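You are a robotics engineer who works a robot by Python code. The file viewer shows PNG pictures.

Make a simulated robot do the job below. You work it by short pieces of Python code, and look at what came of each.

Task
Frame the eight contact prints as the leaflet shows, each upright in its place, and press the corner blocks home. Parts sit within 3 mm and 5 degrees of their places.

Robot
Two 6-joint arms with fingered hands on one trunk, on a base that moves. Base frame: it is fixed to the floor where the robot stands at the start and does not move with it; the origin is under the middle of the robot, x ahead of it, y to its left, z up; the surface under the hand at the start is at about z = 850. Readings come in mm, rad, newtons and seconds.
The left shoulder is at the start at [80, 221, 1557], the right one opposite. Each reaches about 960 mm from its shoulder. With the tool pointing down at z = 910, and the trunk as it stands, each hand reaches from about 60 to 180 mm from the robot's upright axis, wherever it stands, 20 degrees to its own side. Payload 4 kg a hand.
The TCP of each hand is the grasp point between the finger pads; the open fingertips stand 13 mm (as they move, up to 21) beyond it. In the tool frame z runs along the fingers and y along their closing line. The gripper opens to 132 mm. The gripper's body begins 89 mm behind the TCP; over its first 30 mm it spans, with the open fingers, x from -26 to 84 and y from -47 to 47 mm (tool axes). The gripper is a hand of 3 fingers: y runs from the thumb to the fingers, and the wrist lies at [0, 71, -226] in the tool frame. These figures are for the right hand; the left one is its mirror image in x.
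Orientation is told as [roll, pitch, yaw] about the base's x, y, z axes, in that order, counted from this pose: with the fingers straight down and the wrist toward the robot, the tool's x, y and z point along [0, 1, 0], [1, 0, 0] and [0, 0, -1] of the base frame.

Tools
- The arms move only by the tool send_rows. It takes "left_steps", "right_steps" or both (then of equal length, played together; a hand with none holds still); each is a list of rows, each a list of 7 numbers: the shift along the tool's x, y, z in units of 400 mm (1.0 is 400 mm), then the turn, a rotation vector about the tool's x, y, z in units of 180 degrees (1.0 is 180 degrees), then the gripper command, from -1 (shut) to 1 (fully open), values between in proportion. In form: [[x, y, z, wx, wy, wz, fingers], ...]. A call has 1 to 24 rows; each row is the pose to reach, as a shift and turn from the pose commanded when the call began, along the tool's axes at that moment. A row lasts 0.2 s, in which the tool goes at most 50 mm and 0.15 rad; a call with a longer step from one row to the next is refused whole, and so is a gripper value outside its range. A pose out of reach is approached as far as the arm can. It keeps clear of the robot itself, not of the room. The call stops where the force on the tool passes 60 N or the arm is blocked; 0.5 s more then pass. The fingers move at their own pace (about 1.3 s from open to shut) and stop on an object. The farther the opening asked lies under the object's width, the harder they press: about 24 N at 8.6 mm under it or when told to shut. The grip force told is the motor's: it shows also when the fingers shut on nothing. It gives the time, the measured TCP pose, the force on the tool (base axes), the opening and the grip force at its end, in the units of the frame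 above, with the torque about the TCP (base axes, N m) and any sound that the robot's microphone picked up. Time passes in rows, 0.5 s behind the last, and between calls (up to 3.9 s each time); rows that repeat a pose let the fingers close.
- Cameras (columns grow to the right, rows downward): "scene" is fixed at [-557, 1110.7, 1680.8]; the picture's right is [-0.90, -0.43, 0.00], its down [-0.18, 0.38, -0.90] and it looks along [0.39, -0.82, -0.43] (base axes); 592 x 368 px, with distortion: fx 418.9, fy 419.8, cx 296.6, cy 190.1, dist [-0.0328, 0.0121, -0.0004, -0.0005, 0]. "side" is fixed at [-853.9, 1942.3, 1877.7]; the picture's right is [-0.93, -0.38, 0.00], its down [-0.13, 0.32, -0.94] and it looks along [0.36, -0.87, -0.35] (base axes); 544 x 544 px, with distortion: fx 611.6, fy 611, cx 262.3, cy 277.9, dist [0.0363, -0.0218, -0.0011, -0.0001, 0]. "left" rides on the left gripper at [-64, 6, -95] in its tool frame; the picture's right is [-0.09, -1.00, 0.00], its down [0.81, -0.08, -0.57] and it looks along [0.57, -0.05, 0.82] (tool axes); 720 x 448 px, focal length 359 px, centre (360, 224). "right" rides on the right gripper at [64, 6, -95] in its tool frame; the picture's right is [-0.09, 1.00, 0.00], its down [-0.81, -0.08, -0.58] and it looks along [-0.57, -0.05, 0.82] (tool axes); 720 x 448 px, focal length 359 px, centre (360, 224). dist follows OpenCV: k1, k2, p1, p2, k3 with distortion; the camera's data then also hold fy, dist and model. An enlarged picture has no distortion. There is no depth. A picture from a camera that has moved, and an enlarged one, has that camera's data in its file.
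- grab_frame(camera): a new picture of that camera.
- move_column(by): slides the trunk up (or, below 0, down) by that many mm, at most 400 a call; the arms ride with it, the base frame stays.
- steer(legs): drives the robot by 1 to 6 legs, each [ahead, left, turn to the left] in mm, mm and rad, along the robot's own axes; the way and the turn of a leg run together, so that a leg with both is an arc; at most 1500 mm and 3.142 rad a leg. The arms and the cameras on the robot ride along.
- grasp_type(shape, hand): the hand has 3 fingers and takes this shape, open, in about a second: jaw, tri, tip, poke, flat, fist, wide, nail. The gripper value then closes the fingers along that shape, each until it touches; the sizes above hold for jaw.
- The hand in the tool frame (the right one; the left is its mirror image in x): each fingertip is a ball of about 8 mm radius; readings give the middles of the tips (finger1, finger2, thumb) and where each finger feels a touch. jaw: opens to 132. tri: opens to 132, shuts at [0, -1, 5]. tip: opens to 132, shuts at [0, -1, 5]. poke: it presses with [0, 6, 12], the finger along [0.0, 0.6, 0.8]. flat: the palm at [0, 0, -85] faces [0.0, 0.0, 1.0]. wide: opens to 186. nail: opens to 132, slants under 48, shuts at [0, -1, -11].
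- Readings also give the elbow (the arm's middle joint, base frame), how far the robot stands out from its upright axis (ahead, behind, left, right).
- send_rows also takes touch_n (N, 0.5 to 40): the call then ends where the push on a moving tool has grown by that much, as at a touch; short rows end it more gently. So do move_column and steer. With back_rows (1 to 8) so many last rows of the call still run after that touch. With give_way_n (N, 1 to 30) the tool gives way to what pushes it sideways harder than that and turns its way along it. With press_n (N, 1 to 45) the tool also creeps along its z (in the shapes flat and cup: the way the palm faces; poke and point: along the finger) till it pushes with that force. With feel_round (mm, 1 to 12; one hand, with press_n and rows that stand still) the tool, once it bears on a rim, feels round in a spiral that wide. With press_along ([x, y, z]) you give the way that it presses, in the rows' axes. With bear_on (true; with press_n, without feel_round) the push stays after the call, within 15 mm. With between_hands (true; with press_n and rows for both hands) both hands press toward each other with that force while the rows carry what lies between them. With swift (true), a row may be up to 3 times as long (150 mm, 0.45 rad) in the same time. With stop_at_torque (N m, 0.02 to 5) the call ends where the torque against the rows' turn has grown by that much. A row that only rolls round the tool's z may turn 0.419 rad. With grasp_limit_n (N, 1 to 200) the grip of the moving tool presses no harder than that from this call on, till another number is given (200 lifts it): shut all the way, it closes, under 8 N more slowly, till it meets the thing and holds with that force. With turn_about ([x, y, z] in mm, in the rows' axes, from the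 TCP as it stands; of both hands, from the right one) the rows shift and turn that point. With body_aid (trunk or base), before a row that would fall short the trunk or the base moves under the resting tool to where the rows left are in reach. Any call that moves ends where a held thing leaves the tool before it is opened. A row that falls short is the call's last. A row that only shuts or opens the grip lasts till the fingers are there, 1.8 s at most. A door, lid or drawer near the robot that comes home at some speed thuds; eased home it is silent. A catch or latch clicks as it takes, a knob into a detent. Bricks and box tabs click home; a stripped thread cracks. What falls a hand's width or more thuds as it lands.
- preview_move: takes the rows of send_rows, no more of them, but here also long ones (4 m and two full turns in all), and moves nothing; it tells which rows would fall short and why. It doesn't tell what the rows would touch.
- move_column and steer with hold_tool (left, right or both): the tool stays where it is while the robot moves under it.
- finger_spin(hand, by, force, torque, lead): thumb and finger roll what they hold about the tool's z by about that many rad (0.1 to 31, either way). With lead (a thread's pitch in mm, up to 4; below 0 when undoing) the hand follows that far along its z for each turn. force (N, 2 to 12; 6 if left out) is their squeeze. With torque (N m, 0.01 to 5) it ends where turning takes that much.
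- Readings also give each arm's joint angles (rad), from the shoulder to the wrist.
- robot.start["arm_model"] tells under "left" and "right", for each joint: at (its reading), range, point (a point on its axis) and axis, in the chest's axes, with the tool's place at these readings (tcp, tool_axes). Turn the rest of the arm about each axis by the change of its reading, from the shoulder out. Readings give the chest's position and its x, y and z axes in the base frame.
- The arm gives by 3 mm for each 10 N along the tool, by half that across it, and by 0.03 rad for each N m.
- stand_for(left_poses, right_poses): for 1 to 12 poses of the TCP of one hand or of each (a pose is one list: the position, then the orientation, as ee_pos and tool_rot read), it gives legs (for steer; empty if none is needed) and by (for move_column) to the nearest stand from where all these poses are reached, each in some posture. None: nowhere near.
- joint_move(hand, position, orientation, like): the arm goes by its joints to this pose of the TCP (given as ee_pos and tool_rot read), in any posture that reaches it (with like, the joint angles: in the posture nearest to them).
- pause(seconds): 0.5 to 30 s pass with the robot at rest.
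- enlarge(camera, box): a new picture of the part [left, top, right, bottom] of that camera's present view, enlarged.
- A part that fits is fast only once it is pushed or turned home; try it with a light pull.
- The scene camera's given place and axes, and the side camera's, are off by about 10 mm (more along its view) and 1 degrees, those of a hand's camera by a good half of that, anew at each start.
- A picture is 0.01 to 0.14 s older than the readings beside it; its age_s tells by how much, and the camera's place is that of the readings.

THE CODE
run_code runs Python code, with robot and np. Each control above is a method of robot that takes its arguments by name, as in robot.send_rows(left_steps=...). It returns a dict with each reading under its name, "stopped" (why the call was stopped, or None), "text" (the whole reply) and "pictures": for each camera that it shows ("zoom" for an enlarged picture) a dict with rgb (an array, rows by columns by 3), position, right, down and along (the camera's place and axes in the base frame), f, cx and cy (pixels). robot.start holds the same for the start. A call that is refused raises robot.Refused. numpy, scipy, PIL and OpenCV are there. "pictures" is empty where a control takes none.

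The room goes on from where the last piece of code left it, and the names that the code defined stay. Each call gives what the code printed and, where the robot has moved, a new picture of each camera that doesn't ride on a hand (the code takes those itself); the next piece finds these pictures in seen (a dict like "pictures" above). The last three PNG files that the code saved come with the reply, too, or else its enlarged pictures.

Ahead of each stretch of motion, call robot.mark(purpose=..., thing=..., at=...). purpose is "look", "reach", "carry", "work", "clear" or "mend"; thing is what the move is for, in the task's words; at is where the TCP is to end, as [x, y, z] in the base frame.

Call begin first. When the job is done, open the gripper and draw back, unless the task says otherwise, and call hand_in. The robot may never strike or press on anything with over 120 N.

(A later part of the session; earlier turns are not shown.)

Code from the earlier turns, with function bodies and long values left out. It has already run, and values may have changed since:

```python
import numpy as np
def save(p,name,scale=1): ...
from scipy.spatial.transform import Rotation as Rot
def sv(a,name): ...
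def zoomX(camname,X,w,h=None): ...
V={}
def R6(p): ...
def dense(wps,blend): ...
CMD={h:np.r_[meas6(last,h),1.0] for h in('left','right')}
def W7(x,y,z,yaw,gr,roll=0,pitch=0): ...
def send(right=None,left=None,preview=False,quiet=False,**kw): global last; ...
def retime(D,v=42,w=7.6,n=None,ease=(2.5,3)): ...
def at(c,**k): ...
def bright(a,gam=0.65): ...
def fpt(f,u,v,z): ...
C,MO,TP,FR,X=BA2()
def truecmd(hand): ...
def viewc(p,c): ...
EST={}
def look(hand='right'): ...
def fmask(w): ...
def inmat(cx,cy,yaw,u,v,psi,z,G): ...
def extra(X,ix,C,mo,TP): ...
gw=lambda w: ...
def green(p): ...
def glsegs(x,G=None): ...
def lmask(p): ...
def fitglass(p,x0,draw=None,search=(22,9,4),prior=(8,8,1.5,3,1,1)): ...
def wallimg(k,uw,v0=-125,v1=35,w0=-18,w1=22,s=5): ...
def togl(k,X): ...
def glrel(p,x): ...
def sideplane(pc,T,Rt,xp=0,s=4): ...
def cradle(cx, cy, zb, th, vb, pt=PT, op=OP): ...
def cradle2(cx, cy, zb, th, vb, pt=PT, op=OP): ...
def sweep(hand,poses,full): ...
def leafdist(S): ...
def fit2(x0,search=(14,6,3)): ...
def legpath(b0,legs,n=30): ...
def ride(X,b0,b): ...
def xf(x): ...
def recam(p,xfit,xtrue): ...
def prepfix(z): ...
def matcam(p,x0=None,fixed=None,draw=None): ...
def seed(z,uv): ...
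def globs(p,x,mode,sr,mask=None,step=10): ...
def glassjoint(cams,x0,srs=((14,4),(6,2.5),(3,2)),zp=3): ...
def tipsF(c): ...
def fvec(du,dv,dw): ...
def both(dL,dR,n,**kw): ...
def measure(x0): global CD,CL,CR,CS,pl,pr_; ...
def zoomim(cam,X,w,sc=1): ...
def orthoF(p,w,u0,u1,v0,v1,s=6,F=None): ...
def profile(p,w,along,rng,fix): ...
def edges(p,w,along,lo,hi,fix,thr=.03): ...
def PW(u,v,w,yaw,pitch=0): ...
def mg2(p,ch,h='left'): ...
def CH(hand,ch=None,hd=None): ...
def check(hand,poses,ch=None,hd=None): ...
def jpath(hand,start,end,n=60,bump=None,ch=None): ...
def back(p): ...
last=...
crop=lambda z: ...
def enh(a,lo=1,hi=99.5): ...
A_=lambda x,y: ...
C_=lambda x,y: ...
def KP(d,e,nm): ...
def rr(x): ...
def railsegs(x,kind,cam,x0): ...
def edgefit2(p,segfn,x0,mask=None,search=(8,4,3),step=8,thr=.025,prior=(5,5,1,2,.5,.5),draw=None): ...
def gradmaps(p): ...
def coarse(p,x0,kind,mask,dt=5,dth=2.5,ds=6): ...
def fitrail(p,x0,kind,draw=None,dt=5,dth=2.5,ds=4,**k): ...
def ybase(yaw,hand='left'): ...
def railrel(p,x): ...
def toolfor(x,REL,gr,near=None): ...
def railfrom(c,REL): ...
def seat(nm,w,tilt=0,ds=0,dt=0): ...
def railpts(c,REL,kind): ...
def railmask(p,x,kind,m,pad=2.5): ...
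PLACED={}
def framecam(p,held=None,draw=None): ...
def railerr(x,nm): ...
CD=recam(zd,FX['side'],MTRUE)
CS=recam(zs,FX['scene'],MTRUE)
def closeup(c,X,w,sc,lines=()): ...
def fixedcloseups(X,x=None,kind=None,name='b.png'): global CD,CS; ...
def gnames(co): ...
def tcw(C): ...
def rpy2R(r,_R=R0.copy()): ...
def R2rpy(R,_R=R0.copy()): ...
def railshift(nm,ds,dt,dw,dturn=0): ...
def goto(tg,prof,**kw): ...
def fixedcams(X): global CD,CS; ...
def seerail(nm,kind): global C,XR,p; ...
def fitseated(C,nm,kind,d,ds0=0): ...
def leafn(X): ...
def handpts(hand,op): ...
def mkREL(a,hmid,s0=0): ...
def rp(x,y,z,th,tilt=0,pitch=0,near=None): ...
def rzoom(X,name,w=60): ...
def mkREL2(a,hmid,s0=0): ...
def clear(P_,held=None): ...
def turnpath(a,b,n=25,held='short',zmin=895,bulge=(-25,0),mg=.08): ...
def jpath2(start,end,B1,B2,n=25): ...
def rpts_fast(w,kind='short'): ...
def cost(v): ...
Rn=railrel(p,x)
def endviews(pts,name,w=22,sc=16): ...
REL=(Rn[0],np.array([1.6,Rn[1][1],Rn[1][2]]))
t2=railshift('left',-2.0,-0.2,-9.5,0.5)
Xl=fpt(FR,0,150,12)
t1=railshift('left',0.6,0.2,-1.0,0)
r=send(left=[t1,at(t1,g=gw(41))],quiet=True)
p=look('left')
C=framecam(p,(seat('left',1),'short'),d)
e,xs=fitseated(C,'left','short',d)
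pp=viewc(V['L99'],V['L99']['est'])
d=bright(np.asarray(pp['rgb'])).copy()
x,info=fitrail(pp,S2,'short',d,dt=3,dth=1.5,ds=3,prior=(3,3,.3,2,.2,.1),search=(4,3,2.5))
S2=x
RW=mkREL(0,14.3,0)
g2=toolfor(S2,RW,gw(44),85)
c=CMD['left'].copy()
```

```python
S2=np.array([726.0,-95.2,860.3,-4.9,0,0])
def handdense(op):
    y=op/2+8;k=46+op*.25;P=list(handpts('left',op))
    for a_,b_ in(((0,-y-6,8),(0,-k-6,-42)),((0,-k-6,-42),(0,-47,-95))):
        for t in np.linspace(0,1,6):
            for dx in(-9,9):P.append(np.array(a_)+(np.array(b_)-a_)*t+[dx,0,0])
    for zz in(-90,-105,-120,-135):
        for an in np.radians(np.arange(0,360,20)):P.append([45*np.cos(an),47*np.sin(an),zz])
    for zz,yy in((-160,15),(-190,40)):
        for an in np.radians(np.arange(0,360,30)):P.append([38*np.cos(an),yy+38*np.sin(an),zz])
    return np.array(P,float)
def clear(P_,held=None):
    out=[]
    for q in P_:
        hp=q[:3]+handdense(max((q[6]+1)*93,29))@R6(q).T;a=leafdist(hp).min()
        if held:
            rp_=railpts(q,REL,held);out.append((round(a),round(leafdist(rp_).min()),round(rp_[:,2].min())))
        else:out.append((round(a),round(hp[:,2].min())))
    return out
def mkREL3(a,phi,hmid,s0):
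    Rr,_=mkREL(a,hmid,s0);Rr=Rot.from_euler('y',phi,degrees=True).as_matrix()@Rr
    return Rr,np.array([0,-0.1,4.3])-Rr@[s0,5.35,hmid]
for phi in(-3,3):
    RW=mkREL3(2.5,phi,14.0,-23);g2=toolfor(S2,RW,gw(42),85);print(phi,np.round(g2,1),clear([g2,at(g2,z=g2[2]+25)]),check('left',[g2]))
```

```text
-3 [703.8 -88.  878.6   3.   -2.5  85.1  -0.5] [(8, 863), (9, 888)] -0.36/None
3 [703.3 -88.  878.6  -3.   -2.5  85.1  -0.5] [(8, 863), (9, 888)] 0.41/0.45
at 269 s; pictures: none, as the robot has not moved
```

```python
RW=mkREL3(0,3,14.0,-23);g2=toolfor(S2,RW,gw(42),85);print(np.round(g2,1))
c=CMD['left'].copy()
tg=g2.copy();tg[2]+=1.5
w1=c.copy();w1[:3]+=[0,1.5,25]
w2=W7(610,-62,903,85,gw(42),-1.5,2)
w3=W7(688,-70,901,85,gw(42),-3,1)
w4=at(tg,z=900)
P_=retime(dense([c,w1,w2,w3,w4,tg],[8,40,12,6]),v=24,w=6,ease=(3,5))
print(len(P_));print(np.round(P_[:,:6],1));print(clear(P_));print(check('left',P_));send(left=list(P_),preview=True)
```

```text
[703.3 -87.8 878.6  -3.    0.   85.1  -0.5]
16
[[ 484.2 -133.   887.8    0.     4.2   84.3]
 [ 484.2 -132.3  899.5    0.     4.2   84.3]
 [ 495.8 -125.3  908.4   -0.1    4.    84.3]
 [ 516.3 -113.9  907.4   -0.4    3.6   84.5]
 [ 536.9 -102.5  906.4   -0.6    3.3   84.6]
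 [ 557.4  -91.1  905.5   -0.9    2.9   84.7]
 [ 578.   -79.8  904.5   -1.1    2.5   84.8]
 [ 599.6  -70.8  903.6   -1.4    2.2   84.9]
 [ 622.6  -66.   902.8   -1.8    1.9   85. ]
 [ 646.1  -65.7  902.1   -2.2    1.5   85. ]
 [ 669.5  -68.1  901.5   -2.6    1.2   85. ]
 [ 689.6  -73.5  900.8   -3.     0.8   85. ]
 [ 701.1  -85.2  899.8   -3.     0.1   85.1]
 [ 703.3  -87.8  889.5   -3.     0.    85.1]
 [ 703.3  -87.8  882.4   -3.     0.    85.1]
 [ 703.3  -87.8  880.1   -3.     0.    85.1]]
[(88, 871), (94, 882), (90, 891), (73, 890), (59, 889), (51, 889), (44, 888), (37, 887), (28, 886), (16, 886), (15, 885), (18, 885), (14, 884), (14, 874), (14, 867), (14, 864)]
0.4/1.62 0.38/1.65 0.35/1.64 0.35/1.59 0.34/1.52 0.35/1.45 0.35/1.38 0.36/1.29 0.39/1.19 0.43/1.07 0.48/0.92 0.54/0.77 0.6/0.64 0.5/0.53 0.44/0.47 0.42/0.45
every row is in reach
left fingertips at the last pose, as now bent (base frame): [[718.0, -61.0, 875.0], [694.0, -59.0, 874.0], [701.0, -117.0, 876.0]]
at 269 s; pictures: scene, side
```

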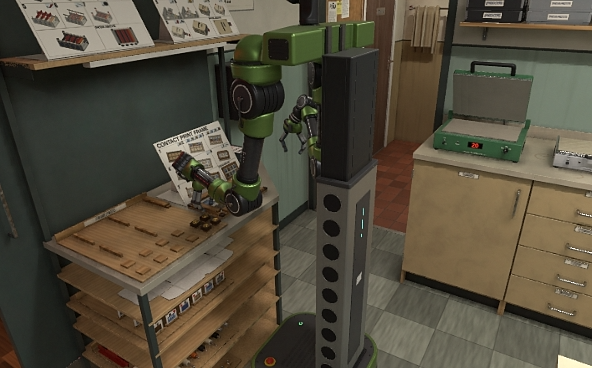

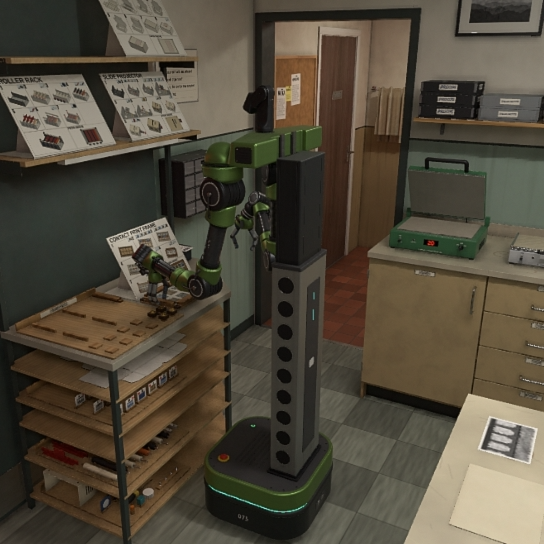

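```python
w2=W7(612,-56,905,85,gw(43),-1.5,2)
w3=W7(690,-68,903,85,gw(43),-3,1)
w4=at(tg,z=899,g=gw(43))
P_=retime(dense([c,w1,w2,w3,w4],[8,40,12]),v=26,w=6,ease=(3,4))
print(clear(P_))
robot.mark(purpose='reach',thing='short rail',at=[float(v) for v in g2[:3]])
r=send(left=list(P_),quiet=True);print(len(P_),r['stopped'],r['left_contact_force'],r['chest position'])
if r['stopped']:truecmd('left')
p=look('left');d=bright(np.asarray(p['rgb'])).copy()
x,info=fitrail(p,S2,'short',d,dt=4,dth=1.5,ds=4,prior=(4,4,2.,2,.3,.2),search=(4,3,2.5));print(np.round(S2,1),np.round(x,2),info)
Rn=railrel(p,x);sv(d,'a.png');XS=x
b_=zoomX('scene',[700,-100,950],150);save(b_,'b.png',2)
```

```text
[(88, 871), (95, 884), (88, 891), (71, 891), (58, 890), (53, 890), (44, 889), (37, 888), (25, 888), (19, 887), (19, 887), (18, 885), (14, 884), (13, 883)]
left meas-cmd [ 0.07 -1.31  0.6  -0.09 -0.06 -0.07]
14 None [0.1, 0.1, 0.0] [-24.0, -131.8, 1427.4]
L104 read-cmd [ 0.1 -1.3  0.6] [ 0.9 -1.7 -1.3] cam-cmd [-0.9  0.5  1.9] [ 1.8  1.7 -0.1]
[726.  -95.2 860.3  -4.9   0.    0. ] [724.71 -94.43 859.83  -4.3   -0.13  -0.1 ] [(0, 33, 0.6), (1, 34, -0.3), (2, 31, -1.1), (3, 33, 0.2), (7, 6, 0.0)]
tips in rail frame [[-10.4, 33.6, 36.1], [-34.0, 33.7, 34.3], [-21.6, -25.6, 36.4]] rail in tool [-20.1   -4.44  41.39] s axis [-0.9987  0.0111  0.0506] t axis [0.0112 0.9999 0.0029]
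at 273 s; pictures: scene, side, a.png, b.png
```

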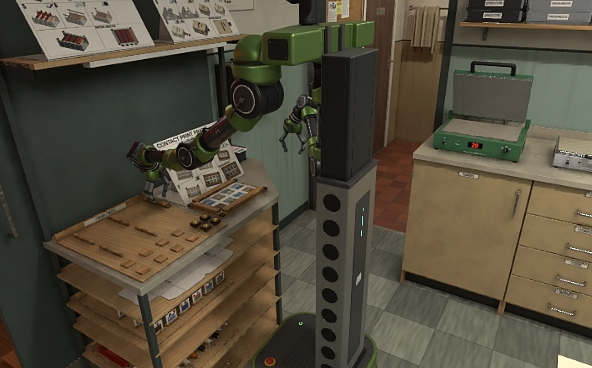

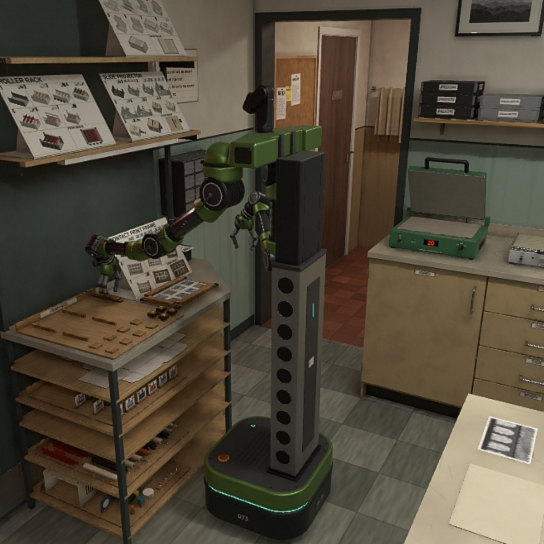

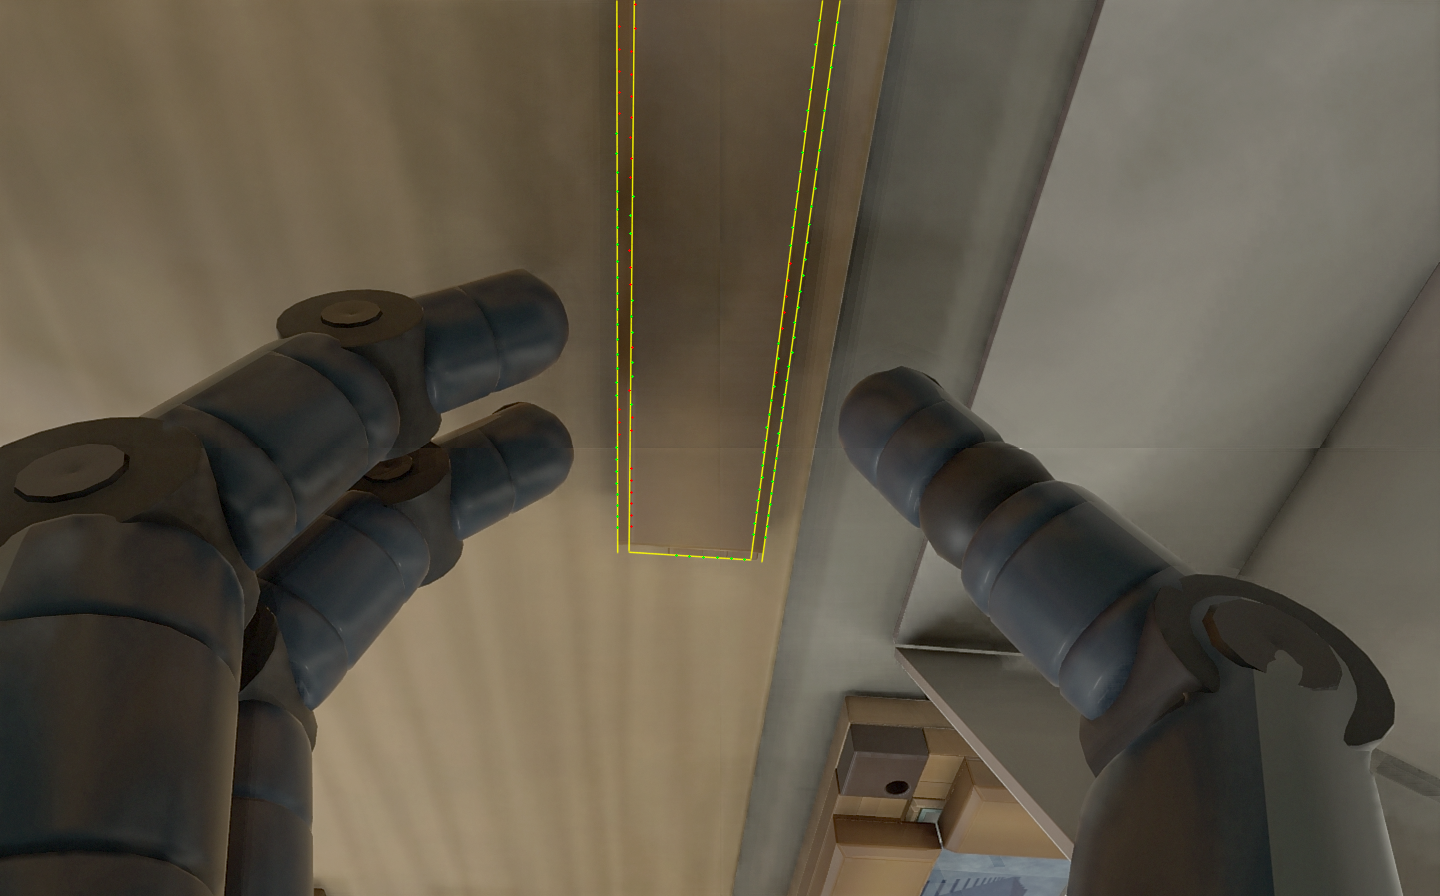

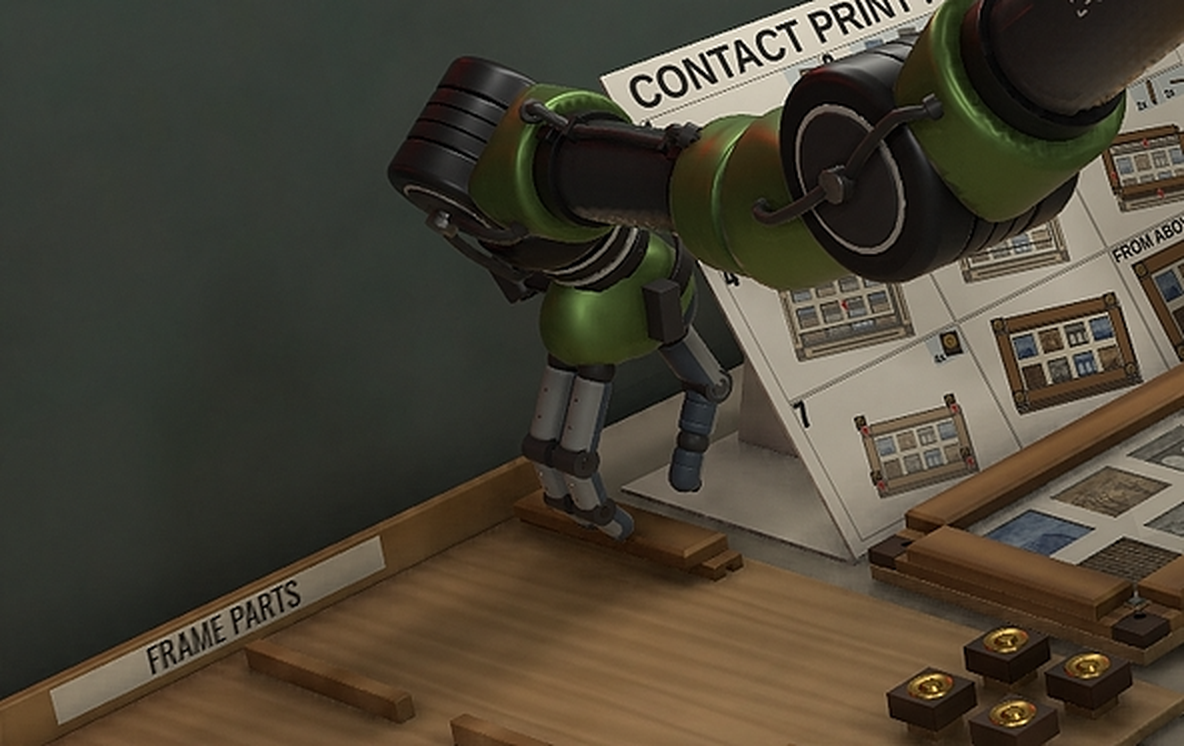

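```python
S2=np.array([726.0,-94.5,860.0,-4.4,0,0])
g2=toolfor(S2,RW,gw(43),85);c=CMD['left'].copy();tg=c.copy();tg[:6]+=(g2-EST['left'])[:6];tg[3:5]=g2[3:5];tg[2]+=0.6;print(np.round(tg,1))
r=goto(tg,[.2,.5,.78,.94,1],quiet=True);print(r['stopped'],r['left_contact_force'],r['chest position'])
p=look('left');d=bright(np.asarray(p['rgb'])).copy()
x,info=fitrail(p,S2,'short',d,dt=3,dth=1.5,ds=2,prior=(3,3,2.,2,.3,.2),search=(4,3,2.5));print(np.round(S2,1),np.round(x,2),info)
Rn=railrel(p,x);sv(d,'a.png');XS=x
fixedcloseups(np.array([700,-75,875.]))
```

```text
[703.6 -86.9 877.8  -3.    0.   85.6  -0.5]
left meas-cmd [-0.45  1.43 -1.98  0.14  0.   -0.09]
None [0.2, 0.7, -0.3] [-24.0, -131.8, 1427.4]
L105 read-cmd [-0.4  1.4 -2. ] [ 0.2  2.4 -1.6] cam-cmd [-1.9  1.6 -1.4] [ 0.3  2.2 -2.6]
[726.  -94.5 860.   -4.4   0.    0. ] [727.21 -94.08 859.3   -4.33   0.27  -0.08] [(0, 32, 1.0), (1, 33, -0.1), (2, 29, -1.1), (3, 32, 0.3), (7, 9, -0.1)]
tips in rail frame [[-13.7, 35.9, 12.5], [-37.3, 35.7, 10.7], [-24.5, -23.5, 13.2]] rail in tool [-24.32  -6.58  18.22] s axis [-0.9988  0.0025  0.0489] t axis [ 0.0023  1.     -0.0048]
at 274 s; pictures: scene, side, a.png, b.png
```

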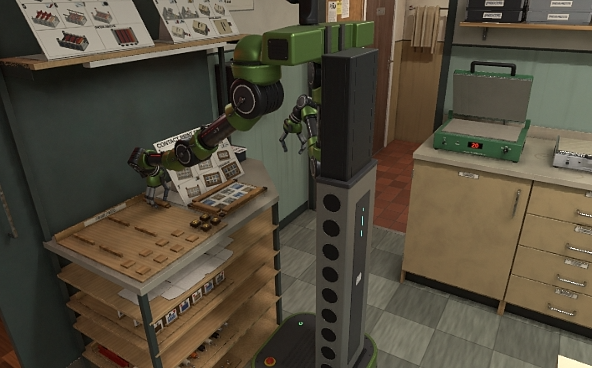

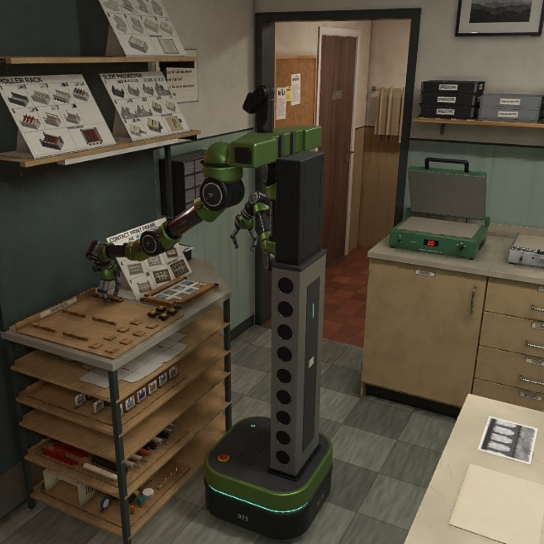

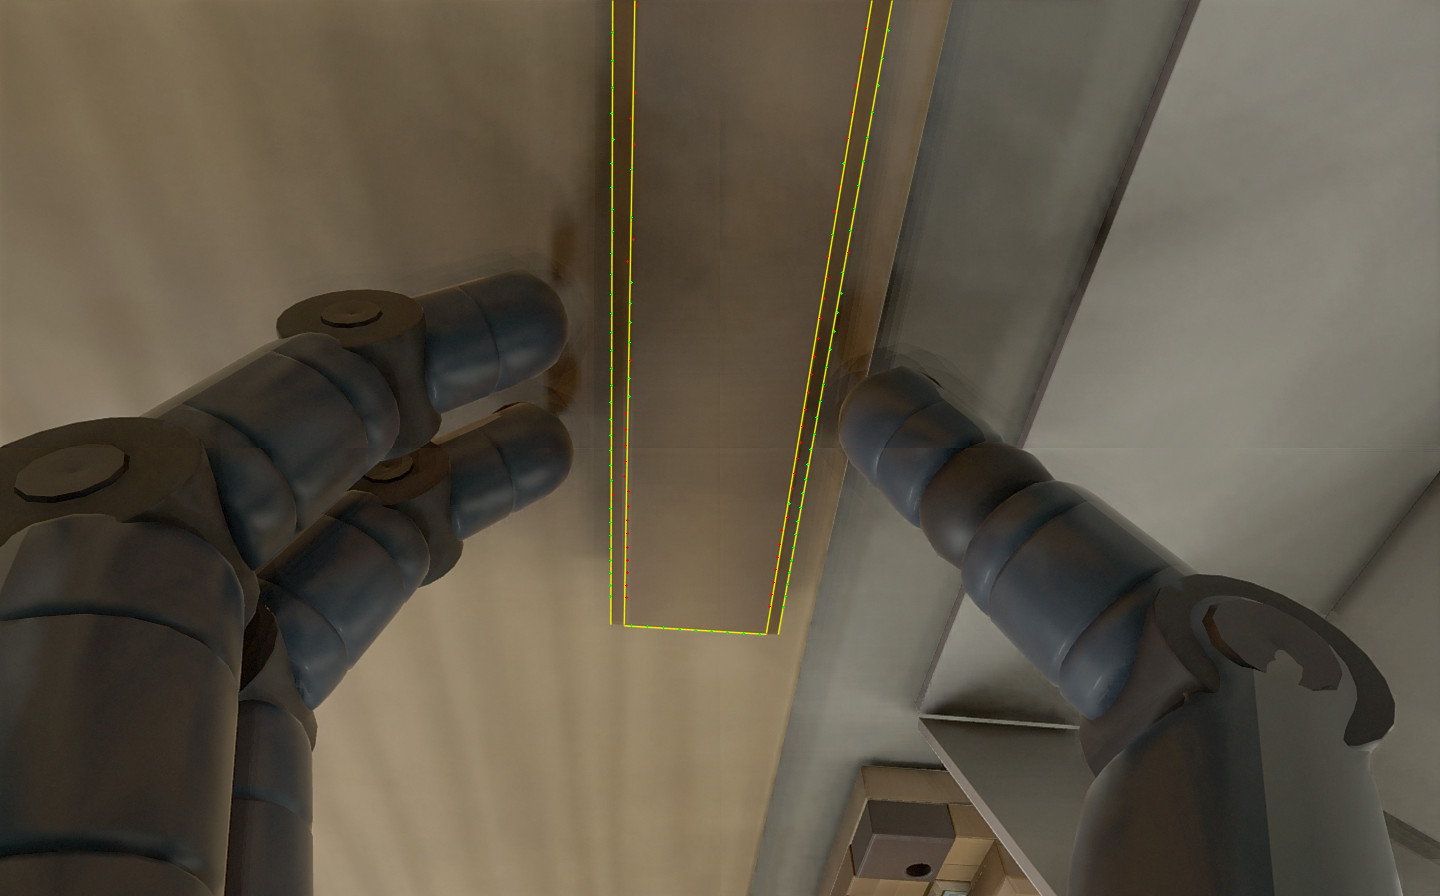

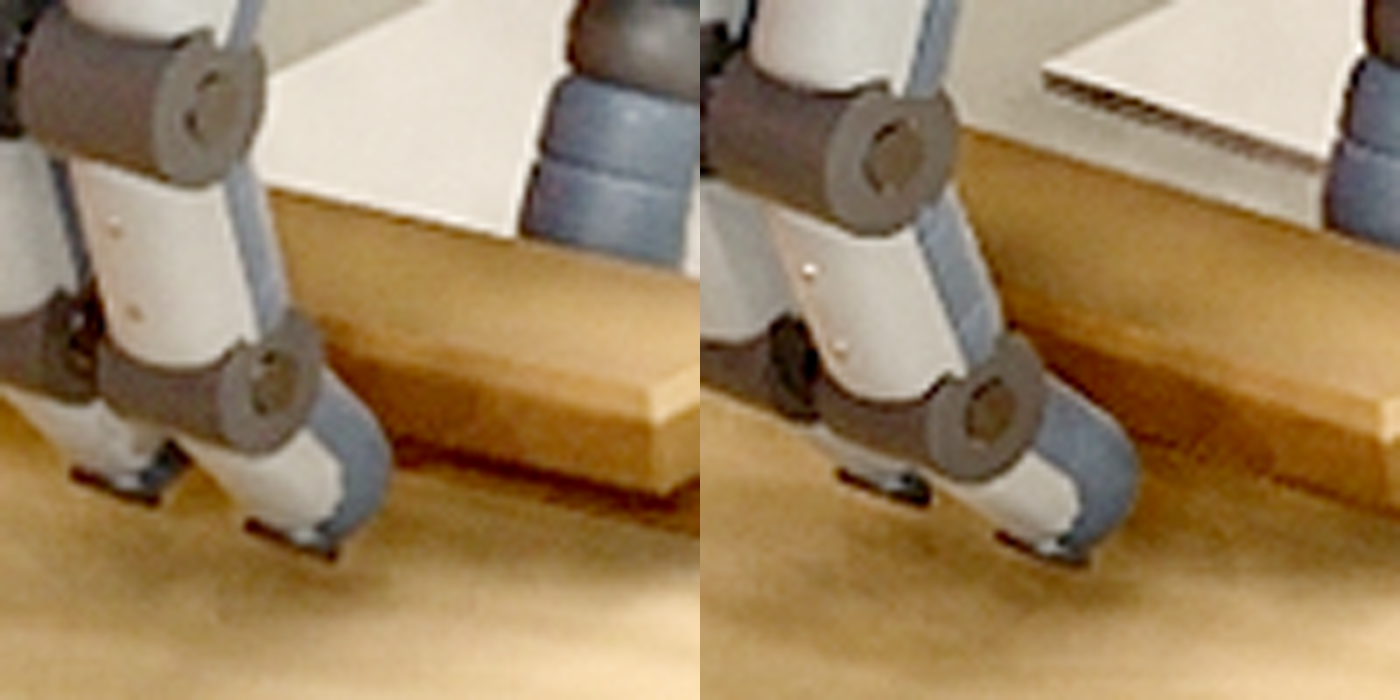

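```python
c=CMD['left'].copy();c2=c.copy();c2[:3]+=R6(c)@[0,-0.7,0]+[0,0,1.5]
r=send(left=[at(c2,g=gw(40)),at(c2,g=gw(36))],quiet=True);print(r['stopped'],r['left_contact_force'],r['left_ee_pos'])
p=look('left');d=bright(np.asarray(p['rgb'])).copy()
x0=XS.copy();x0[4:]=0
x,info=fitrail(p,x0,'short',d,dt=3,dth=1.5,ds=2,prior=(3,3,2.,2,.3,.2),search=(4,3,2.5));print(np.round(x,2),info)
Rn=railrel(p,x);hh=Rn[1][2]-Rn[1][0]*Rn[0][2,0]/Rn[0][0,0];print('foot at tool z',hh)
if 16.8<hh<19.3:
    r=send(left=[at(c2,g=gw(15))],grasp_limit_n=16,quiet=True);print(r['stopped'],r['left_contact_force'],r['left_gripper_width'],r['left_grip_force'])
    if r['stopped']:truecmd('left')
    p=look('left');d=bright(np.asarray(p['rgb'])).copy()
    x,info=fitrail(p,x0,'short',d,dt=3,dth=1.5,ds=2,prior=(3,3,2.,2,.3,.2),search=(4,3,2.5));print(np.round(x,2),info)
    Rn=railrel(p,x)
sv(d,'a.png');XS2=x
fixedcloseups(np.array([700,-75,875.]))
```

```text
left meas-cmd [-0.3   1.13 -1.28  0.14  0.   -0.09]
None [0.5, 0.0, -0.5] [703.3, -86.5, 878.0]
L106 read-cmd [-0.3  1.1 -1.3] [ 0.2  2.4 -1.6] cam-cmd [-1.3  2.1 -1.7] [ 1.2  3.1 -2. ]
[726.42 -94.19 859.33  -4.35   0.79  -0.46] [(0, 32, 1.1), (1, 29, -0.3), (2, 31, -1.2), (3, 26, 0.9), (7, 9, 0.0)]
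tips in rail frame [[-11.4, 31.9, 13.6], [-35.1, 32.2, 12.9], [-24.0, -20.1, 15.6]] rail in tool [-23.14  -6.15  19.78] s axis [-0.9991  0.0018  0.0419] t axis [ 0.0013  0.9999 -0.0135]
foot at tool z 18.811211870155077
left meas-cmd [-0.2   1.13 -1.38  0.14  0.   -0.09]
None [-1.4, 0.0, 0.9] 29.3 15.5
L107 read-cmd [-0.2  1.1 -1.4] [ 0.2  2.4 -1.6] cam-cmd [-1.2  2.  -1.8] [ 1.1  3.1 -2.1]
[726.47 -92.83 860.76  -4.53  -0.15  -0.03] [(0, 26, 0.9), (1, 27, -0.1), (2, 18, -1.4), (3, 18, 0.4), (7, 9, -0.1)]
tips in rail frame [[-11.8, 27.4, 13.7], [-36.3, 27.1, 11.6], [-23.7, -16.4, 14.0]] rail in tool [-23.07  -4.75  18.25] s axis [-0.9988 -0.0012  0.0493] t axis [-0.001  1.     0.003]
at 276 s; pictures: scene, side, a.png, b.png
```

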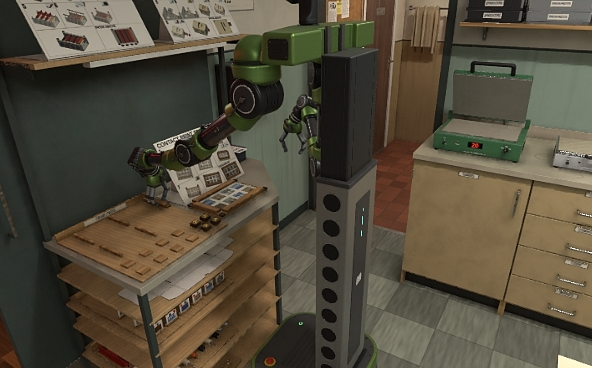

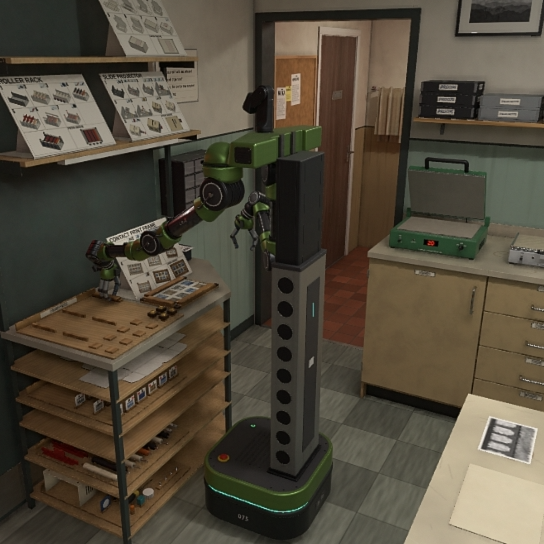

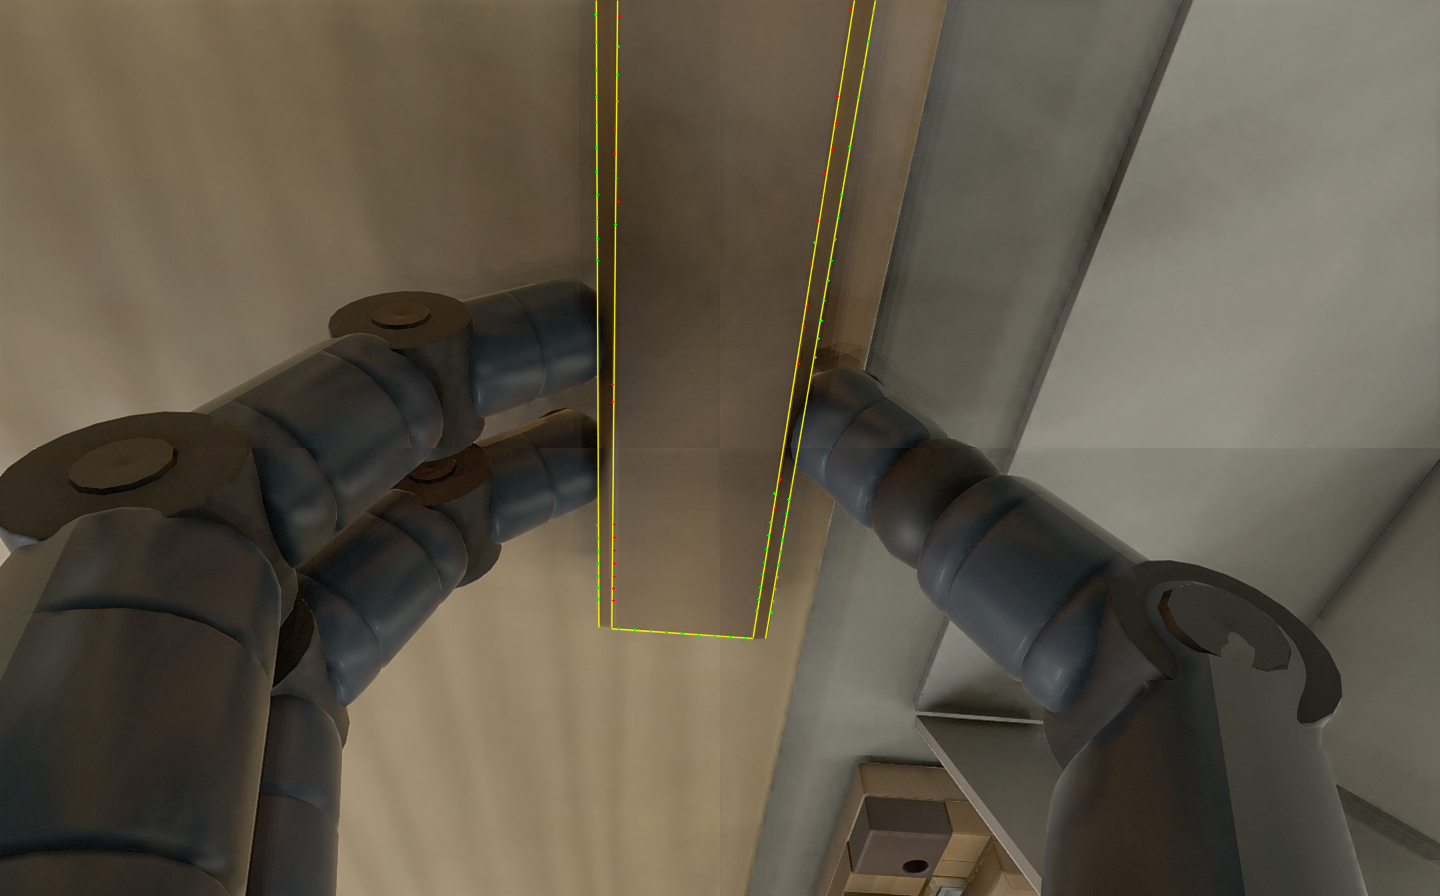

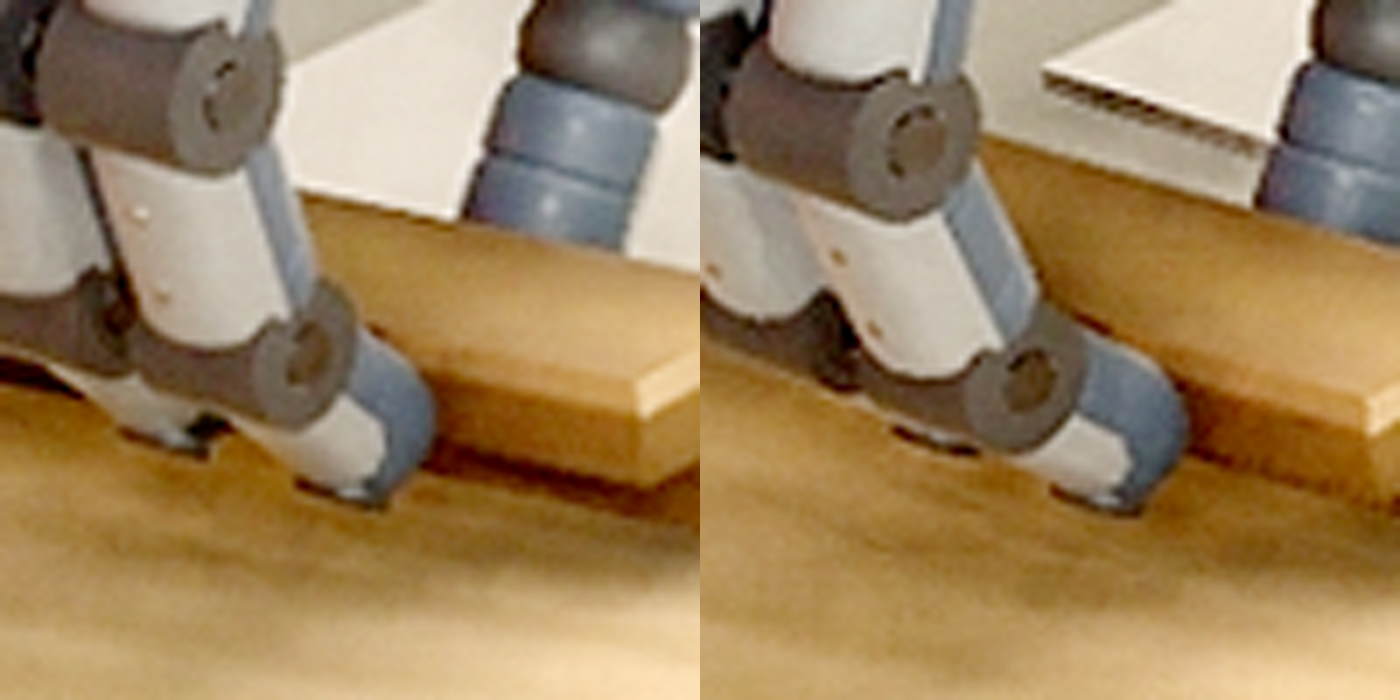

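```python
REL=(Rn[0],np.array([-22.6,-4.9,18.8]))
c=CMD['left'].copy();gq=c[6]
hov=toolfor(seat('right',13.5,4),REL,gq,84);print(np.round(hov,1))
w1=c.copy();w1[:3]+=[-3,3,12]
w2=c.copy();w2[:3]+=[-15,30,22]
w3=at(c,x=590,y=-52,z=910)
w4=at(c,x=470,y=-80,z=916)
w5=at(hov,x=445,y=-330,z=912)
w6=at(hov,z=908)
P_=retime(dense([c,w1,w2,w3,w4,w5,w6,hov],[4,12,40,60,40,10]),v=36,w=6,ease=(4,4))
print(len(P_));print(np.round(P_[:,:6],1));print(clear(P_,'short'));print(check('left',P_))
```

```text
[ 429.5 -421.9  893.4   -2.8   -4.2   84.3   -0.8]
21
[[ 702.5  -86.6  883.5   -3.     0.    85.6]
 [ 698.4  -79.8  893.1   -3.     0.    85.6]
 [ 688.5  -61.4  900.    -3.     0.    85.6]
 [ 658.8  -55.9  903.9   -3.     0.    85.6]
 [ 623.4  -54.   907.    -3.     0.    85.6]
 [ 588.1  -55.   909.8   -3.     0.    85.6]
 [ 553.1  -60.6  911.8   -3.     0.    85.6]
 [ 518.6  -69.1  913.6   -3.    -0.    85.6]
 [ 488.   -86.5  914.9   -3.    -0.2   85.6]
 [ 469.  -116.1  915.3   -3.    -0.6   85.4]
 [ 462.9 -151.   914.9   -3.    -1.2   85.3]
 [ 459.4 -186.4  914.3   -2.9   -1.8   85.1]
 [ 455.8 -221.7  913.7   -2.9   -2.4   84.9]
 [ 452.3 -257.1  913.2   -2.9   -3.    84.7]
 [ 448.8 -292.4  912.6   -2.9   -3.5   84.5]
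 [ 444.6 -327.7  911.8   -2.8   -4.    84.4]
 [ 439.4 -362.8  910.6   -2.8   -4.2   84.3]
 [ 434.3 -393.4  909.2   -2.8   -4.2   84.3]
 [ 430.6 -415.3  908.    -2.8   -4.2   84.3]
 [ 429.5 -421.9  897.8   -2.8   -4.2   84.3]
 [ 429.5 -421.9  893.4   -2.8   -4.2   84.3]]
[(15, 50, 866), (19, 53, 875), (30, 69, 882), (29, 72, 886), (39, 71, 889), (60, 68, 892), (78, 59, 894), (95, 49, 896), (111, 45, 897), (122, 49, 897), (124, 51, 897), (123, 51, 896), (123, 51, 895), (122, 50, 895), (122, 50, 894), (122, 50, 893), (122, 50, 892), (124, 51, 891), (124, 52, 889), (119, 47, 879), (117, 45, 875)]
0.49/0.52 0.61/0.65 0.53/0.81 0.45/1.04 0.38/1.24 0.34/1.41 0.31/1.55 0.3/1.67 0.32/1.77 0.35/1.8 0.4/1.78 0.44/1.73 0.49/1.68 0.53/1.61 0.57/1.53 0.62/1.45 0.67/1.35 0.72/1.25 0.7/1.18 0.71/1.12 0.72/1.11
at 276 s; pictures: none, as the robot has not moved
```

```python
P_=retime(dense([c,w1,w2,w3,w4,w5,w6,hov],[4,12,40,60,40,10]),v=33,w=6,ease=(4.5,5));print(len(P_))
robot.mark(purpose='carry',thing='short rail',at=[float(v) for v in hov[:3]])
r=send(left=list(P_),quiet=True);print(r['stopped'],r['left_contact_force'],r['left_gripper_width'],r['left_grip_force'])
if r['stopped']:truecmd('left')
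p=look('left');d=bright(np.asarray(p['rgb'])).copy()
x0=railfrom(EST['left'],REL)
x,info=fitrail(p,x0,'short',d,dt=2,dth=1,ds=3,prior=(2,2,1.,2,1,1),search=(4,3,2.5));print(np.round(x0,1),np.round(x,2),info)
Rn=railrel(p,x)
e=seerail('right','short')
z=rzoom(fpt(FR,80,-150,10),'b.png',40);z=rzoom(fpt(FR,-80,-150,10),'c.png',40)
```

```text
24
left meas-cmd [ 0.42  0.53 -0.17 -0.03 -0.01  0.02]
None [0.4, 0.0, -0.3] 29.3 16.8
L108 read-cmd [ 0.4  0.5 -0.2] [ 0.2 -0.6  0.4] cam-cmd [-1.   0.5  0.4] [ 0.2 -0.6  0.2]
[ 452.3 -427.3  875.5   -5.7    4.    -0. ] [ 453.3  -427.    876.18   -5.62    5.51    1.03] [(0, 22, -0.4), (1, 27, 0.3), (2, 18, -0.0), (3, 18, -0.0), (7, 8, -0.0)]
tips in rail frame [[-12.6, 27.4, 12.7], [-37.0, 27.0, 10.1], [-24.5, -16.4, 13.9]] rail in tool [-23.61  -4.4   18.21] s axis [-0.9977 -0.0005  0.0678] t axis [-0.0021  0.9997 -0.0231]
L109 read-cmd [ 0.4  0.5 -0.2] [ 0.2 -0.6  0.4] cam-cmd [-1.   0.5  0.4] [ 0.2 -0.6  0.2]
  mat [-0.32  1.07  0.45  0.15  0.12  0.02] (70, 0.04, 1.0)
right: along -0.25 inward -0.56 up 13.48 | turn -0.14 tilt 3.89 pitch -0.05
  fit [(0, 27, -1.1), (1, 27, -0.3), (2, 20, 0.3), (3, 18, 1.1)]
right: along -0.25 inward -0.48 up 13.48 | turn 0.04 tilt 3.89 pitch 1.13
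at 281 s; pictures: scene, side, a.png, b.png, c.png
```

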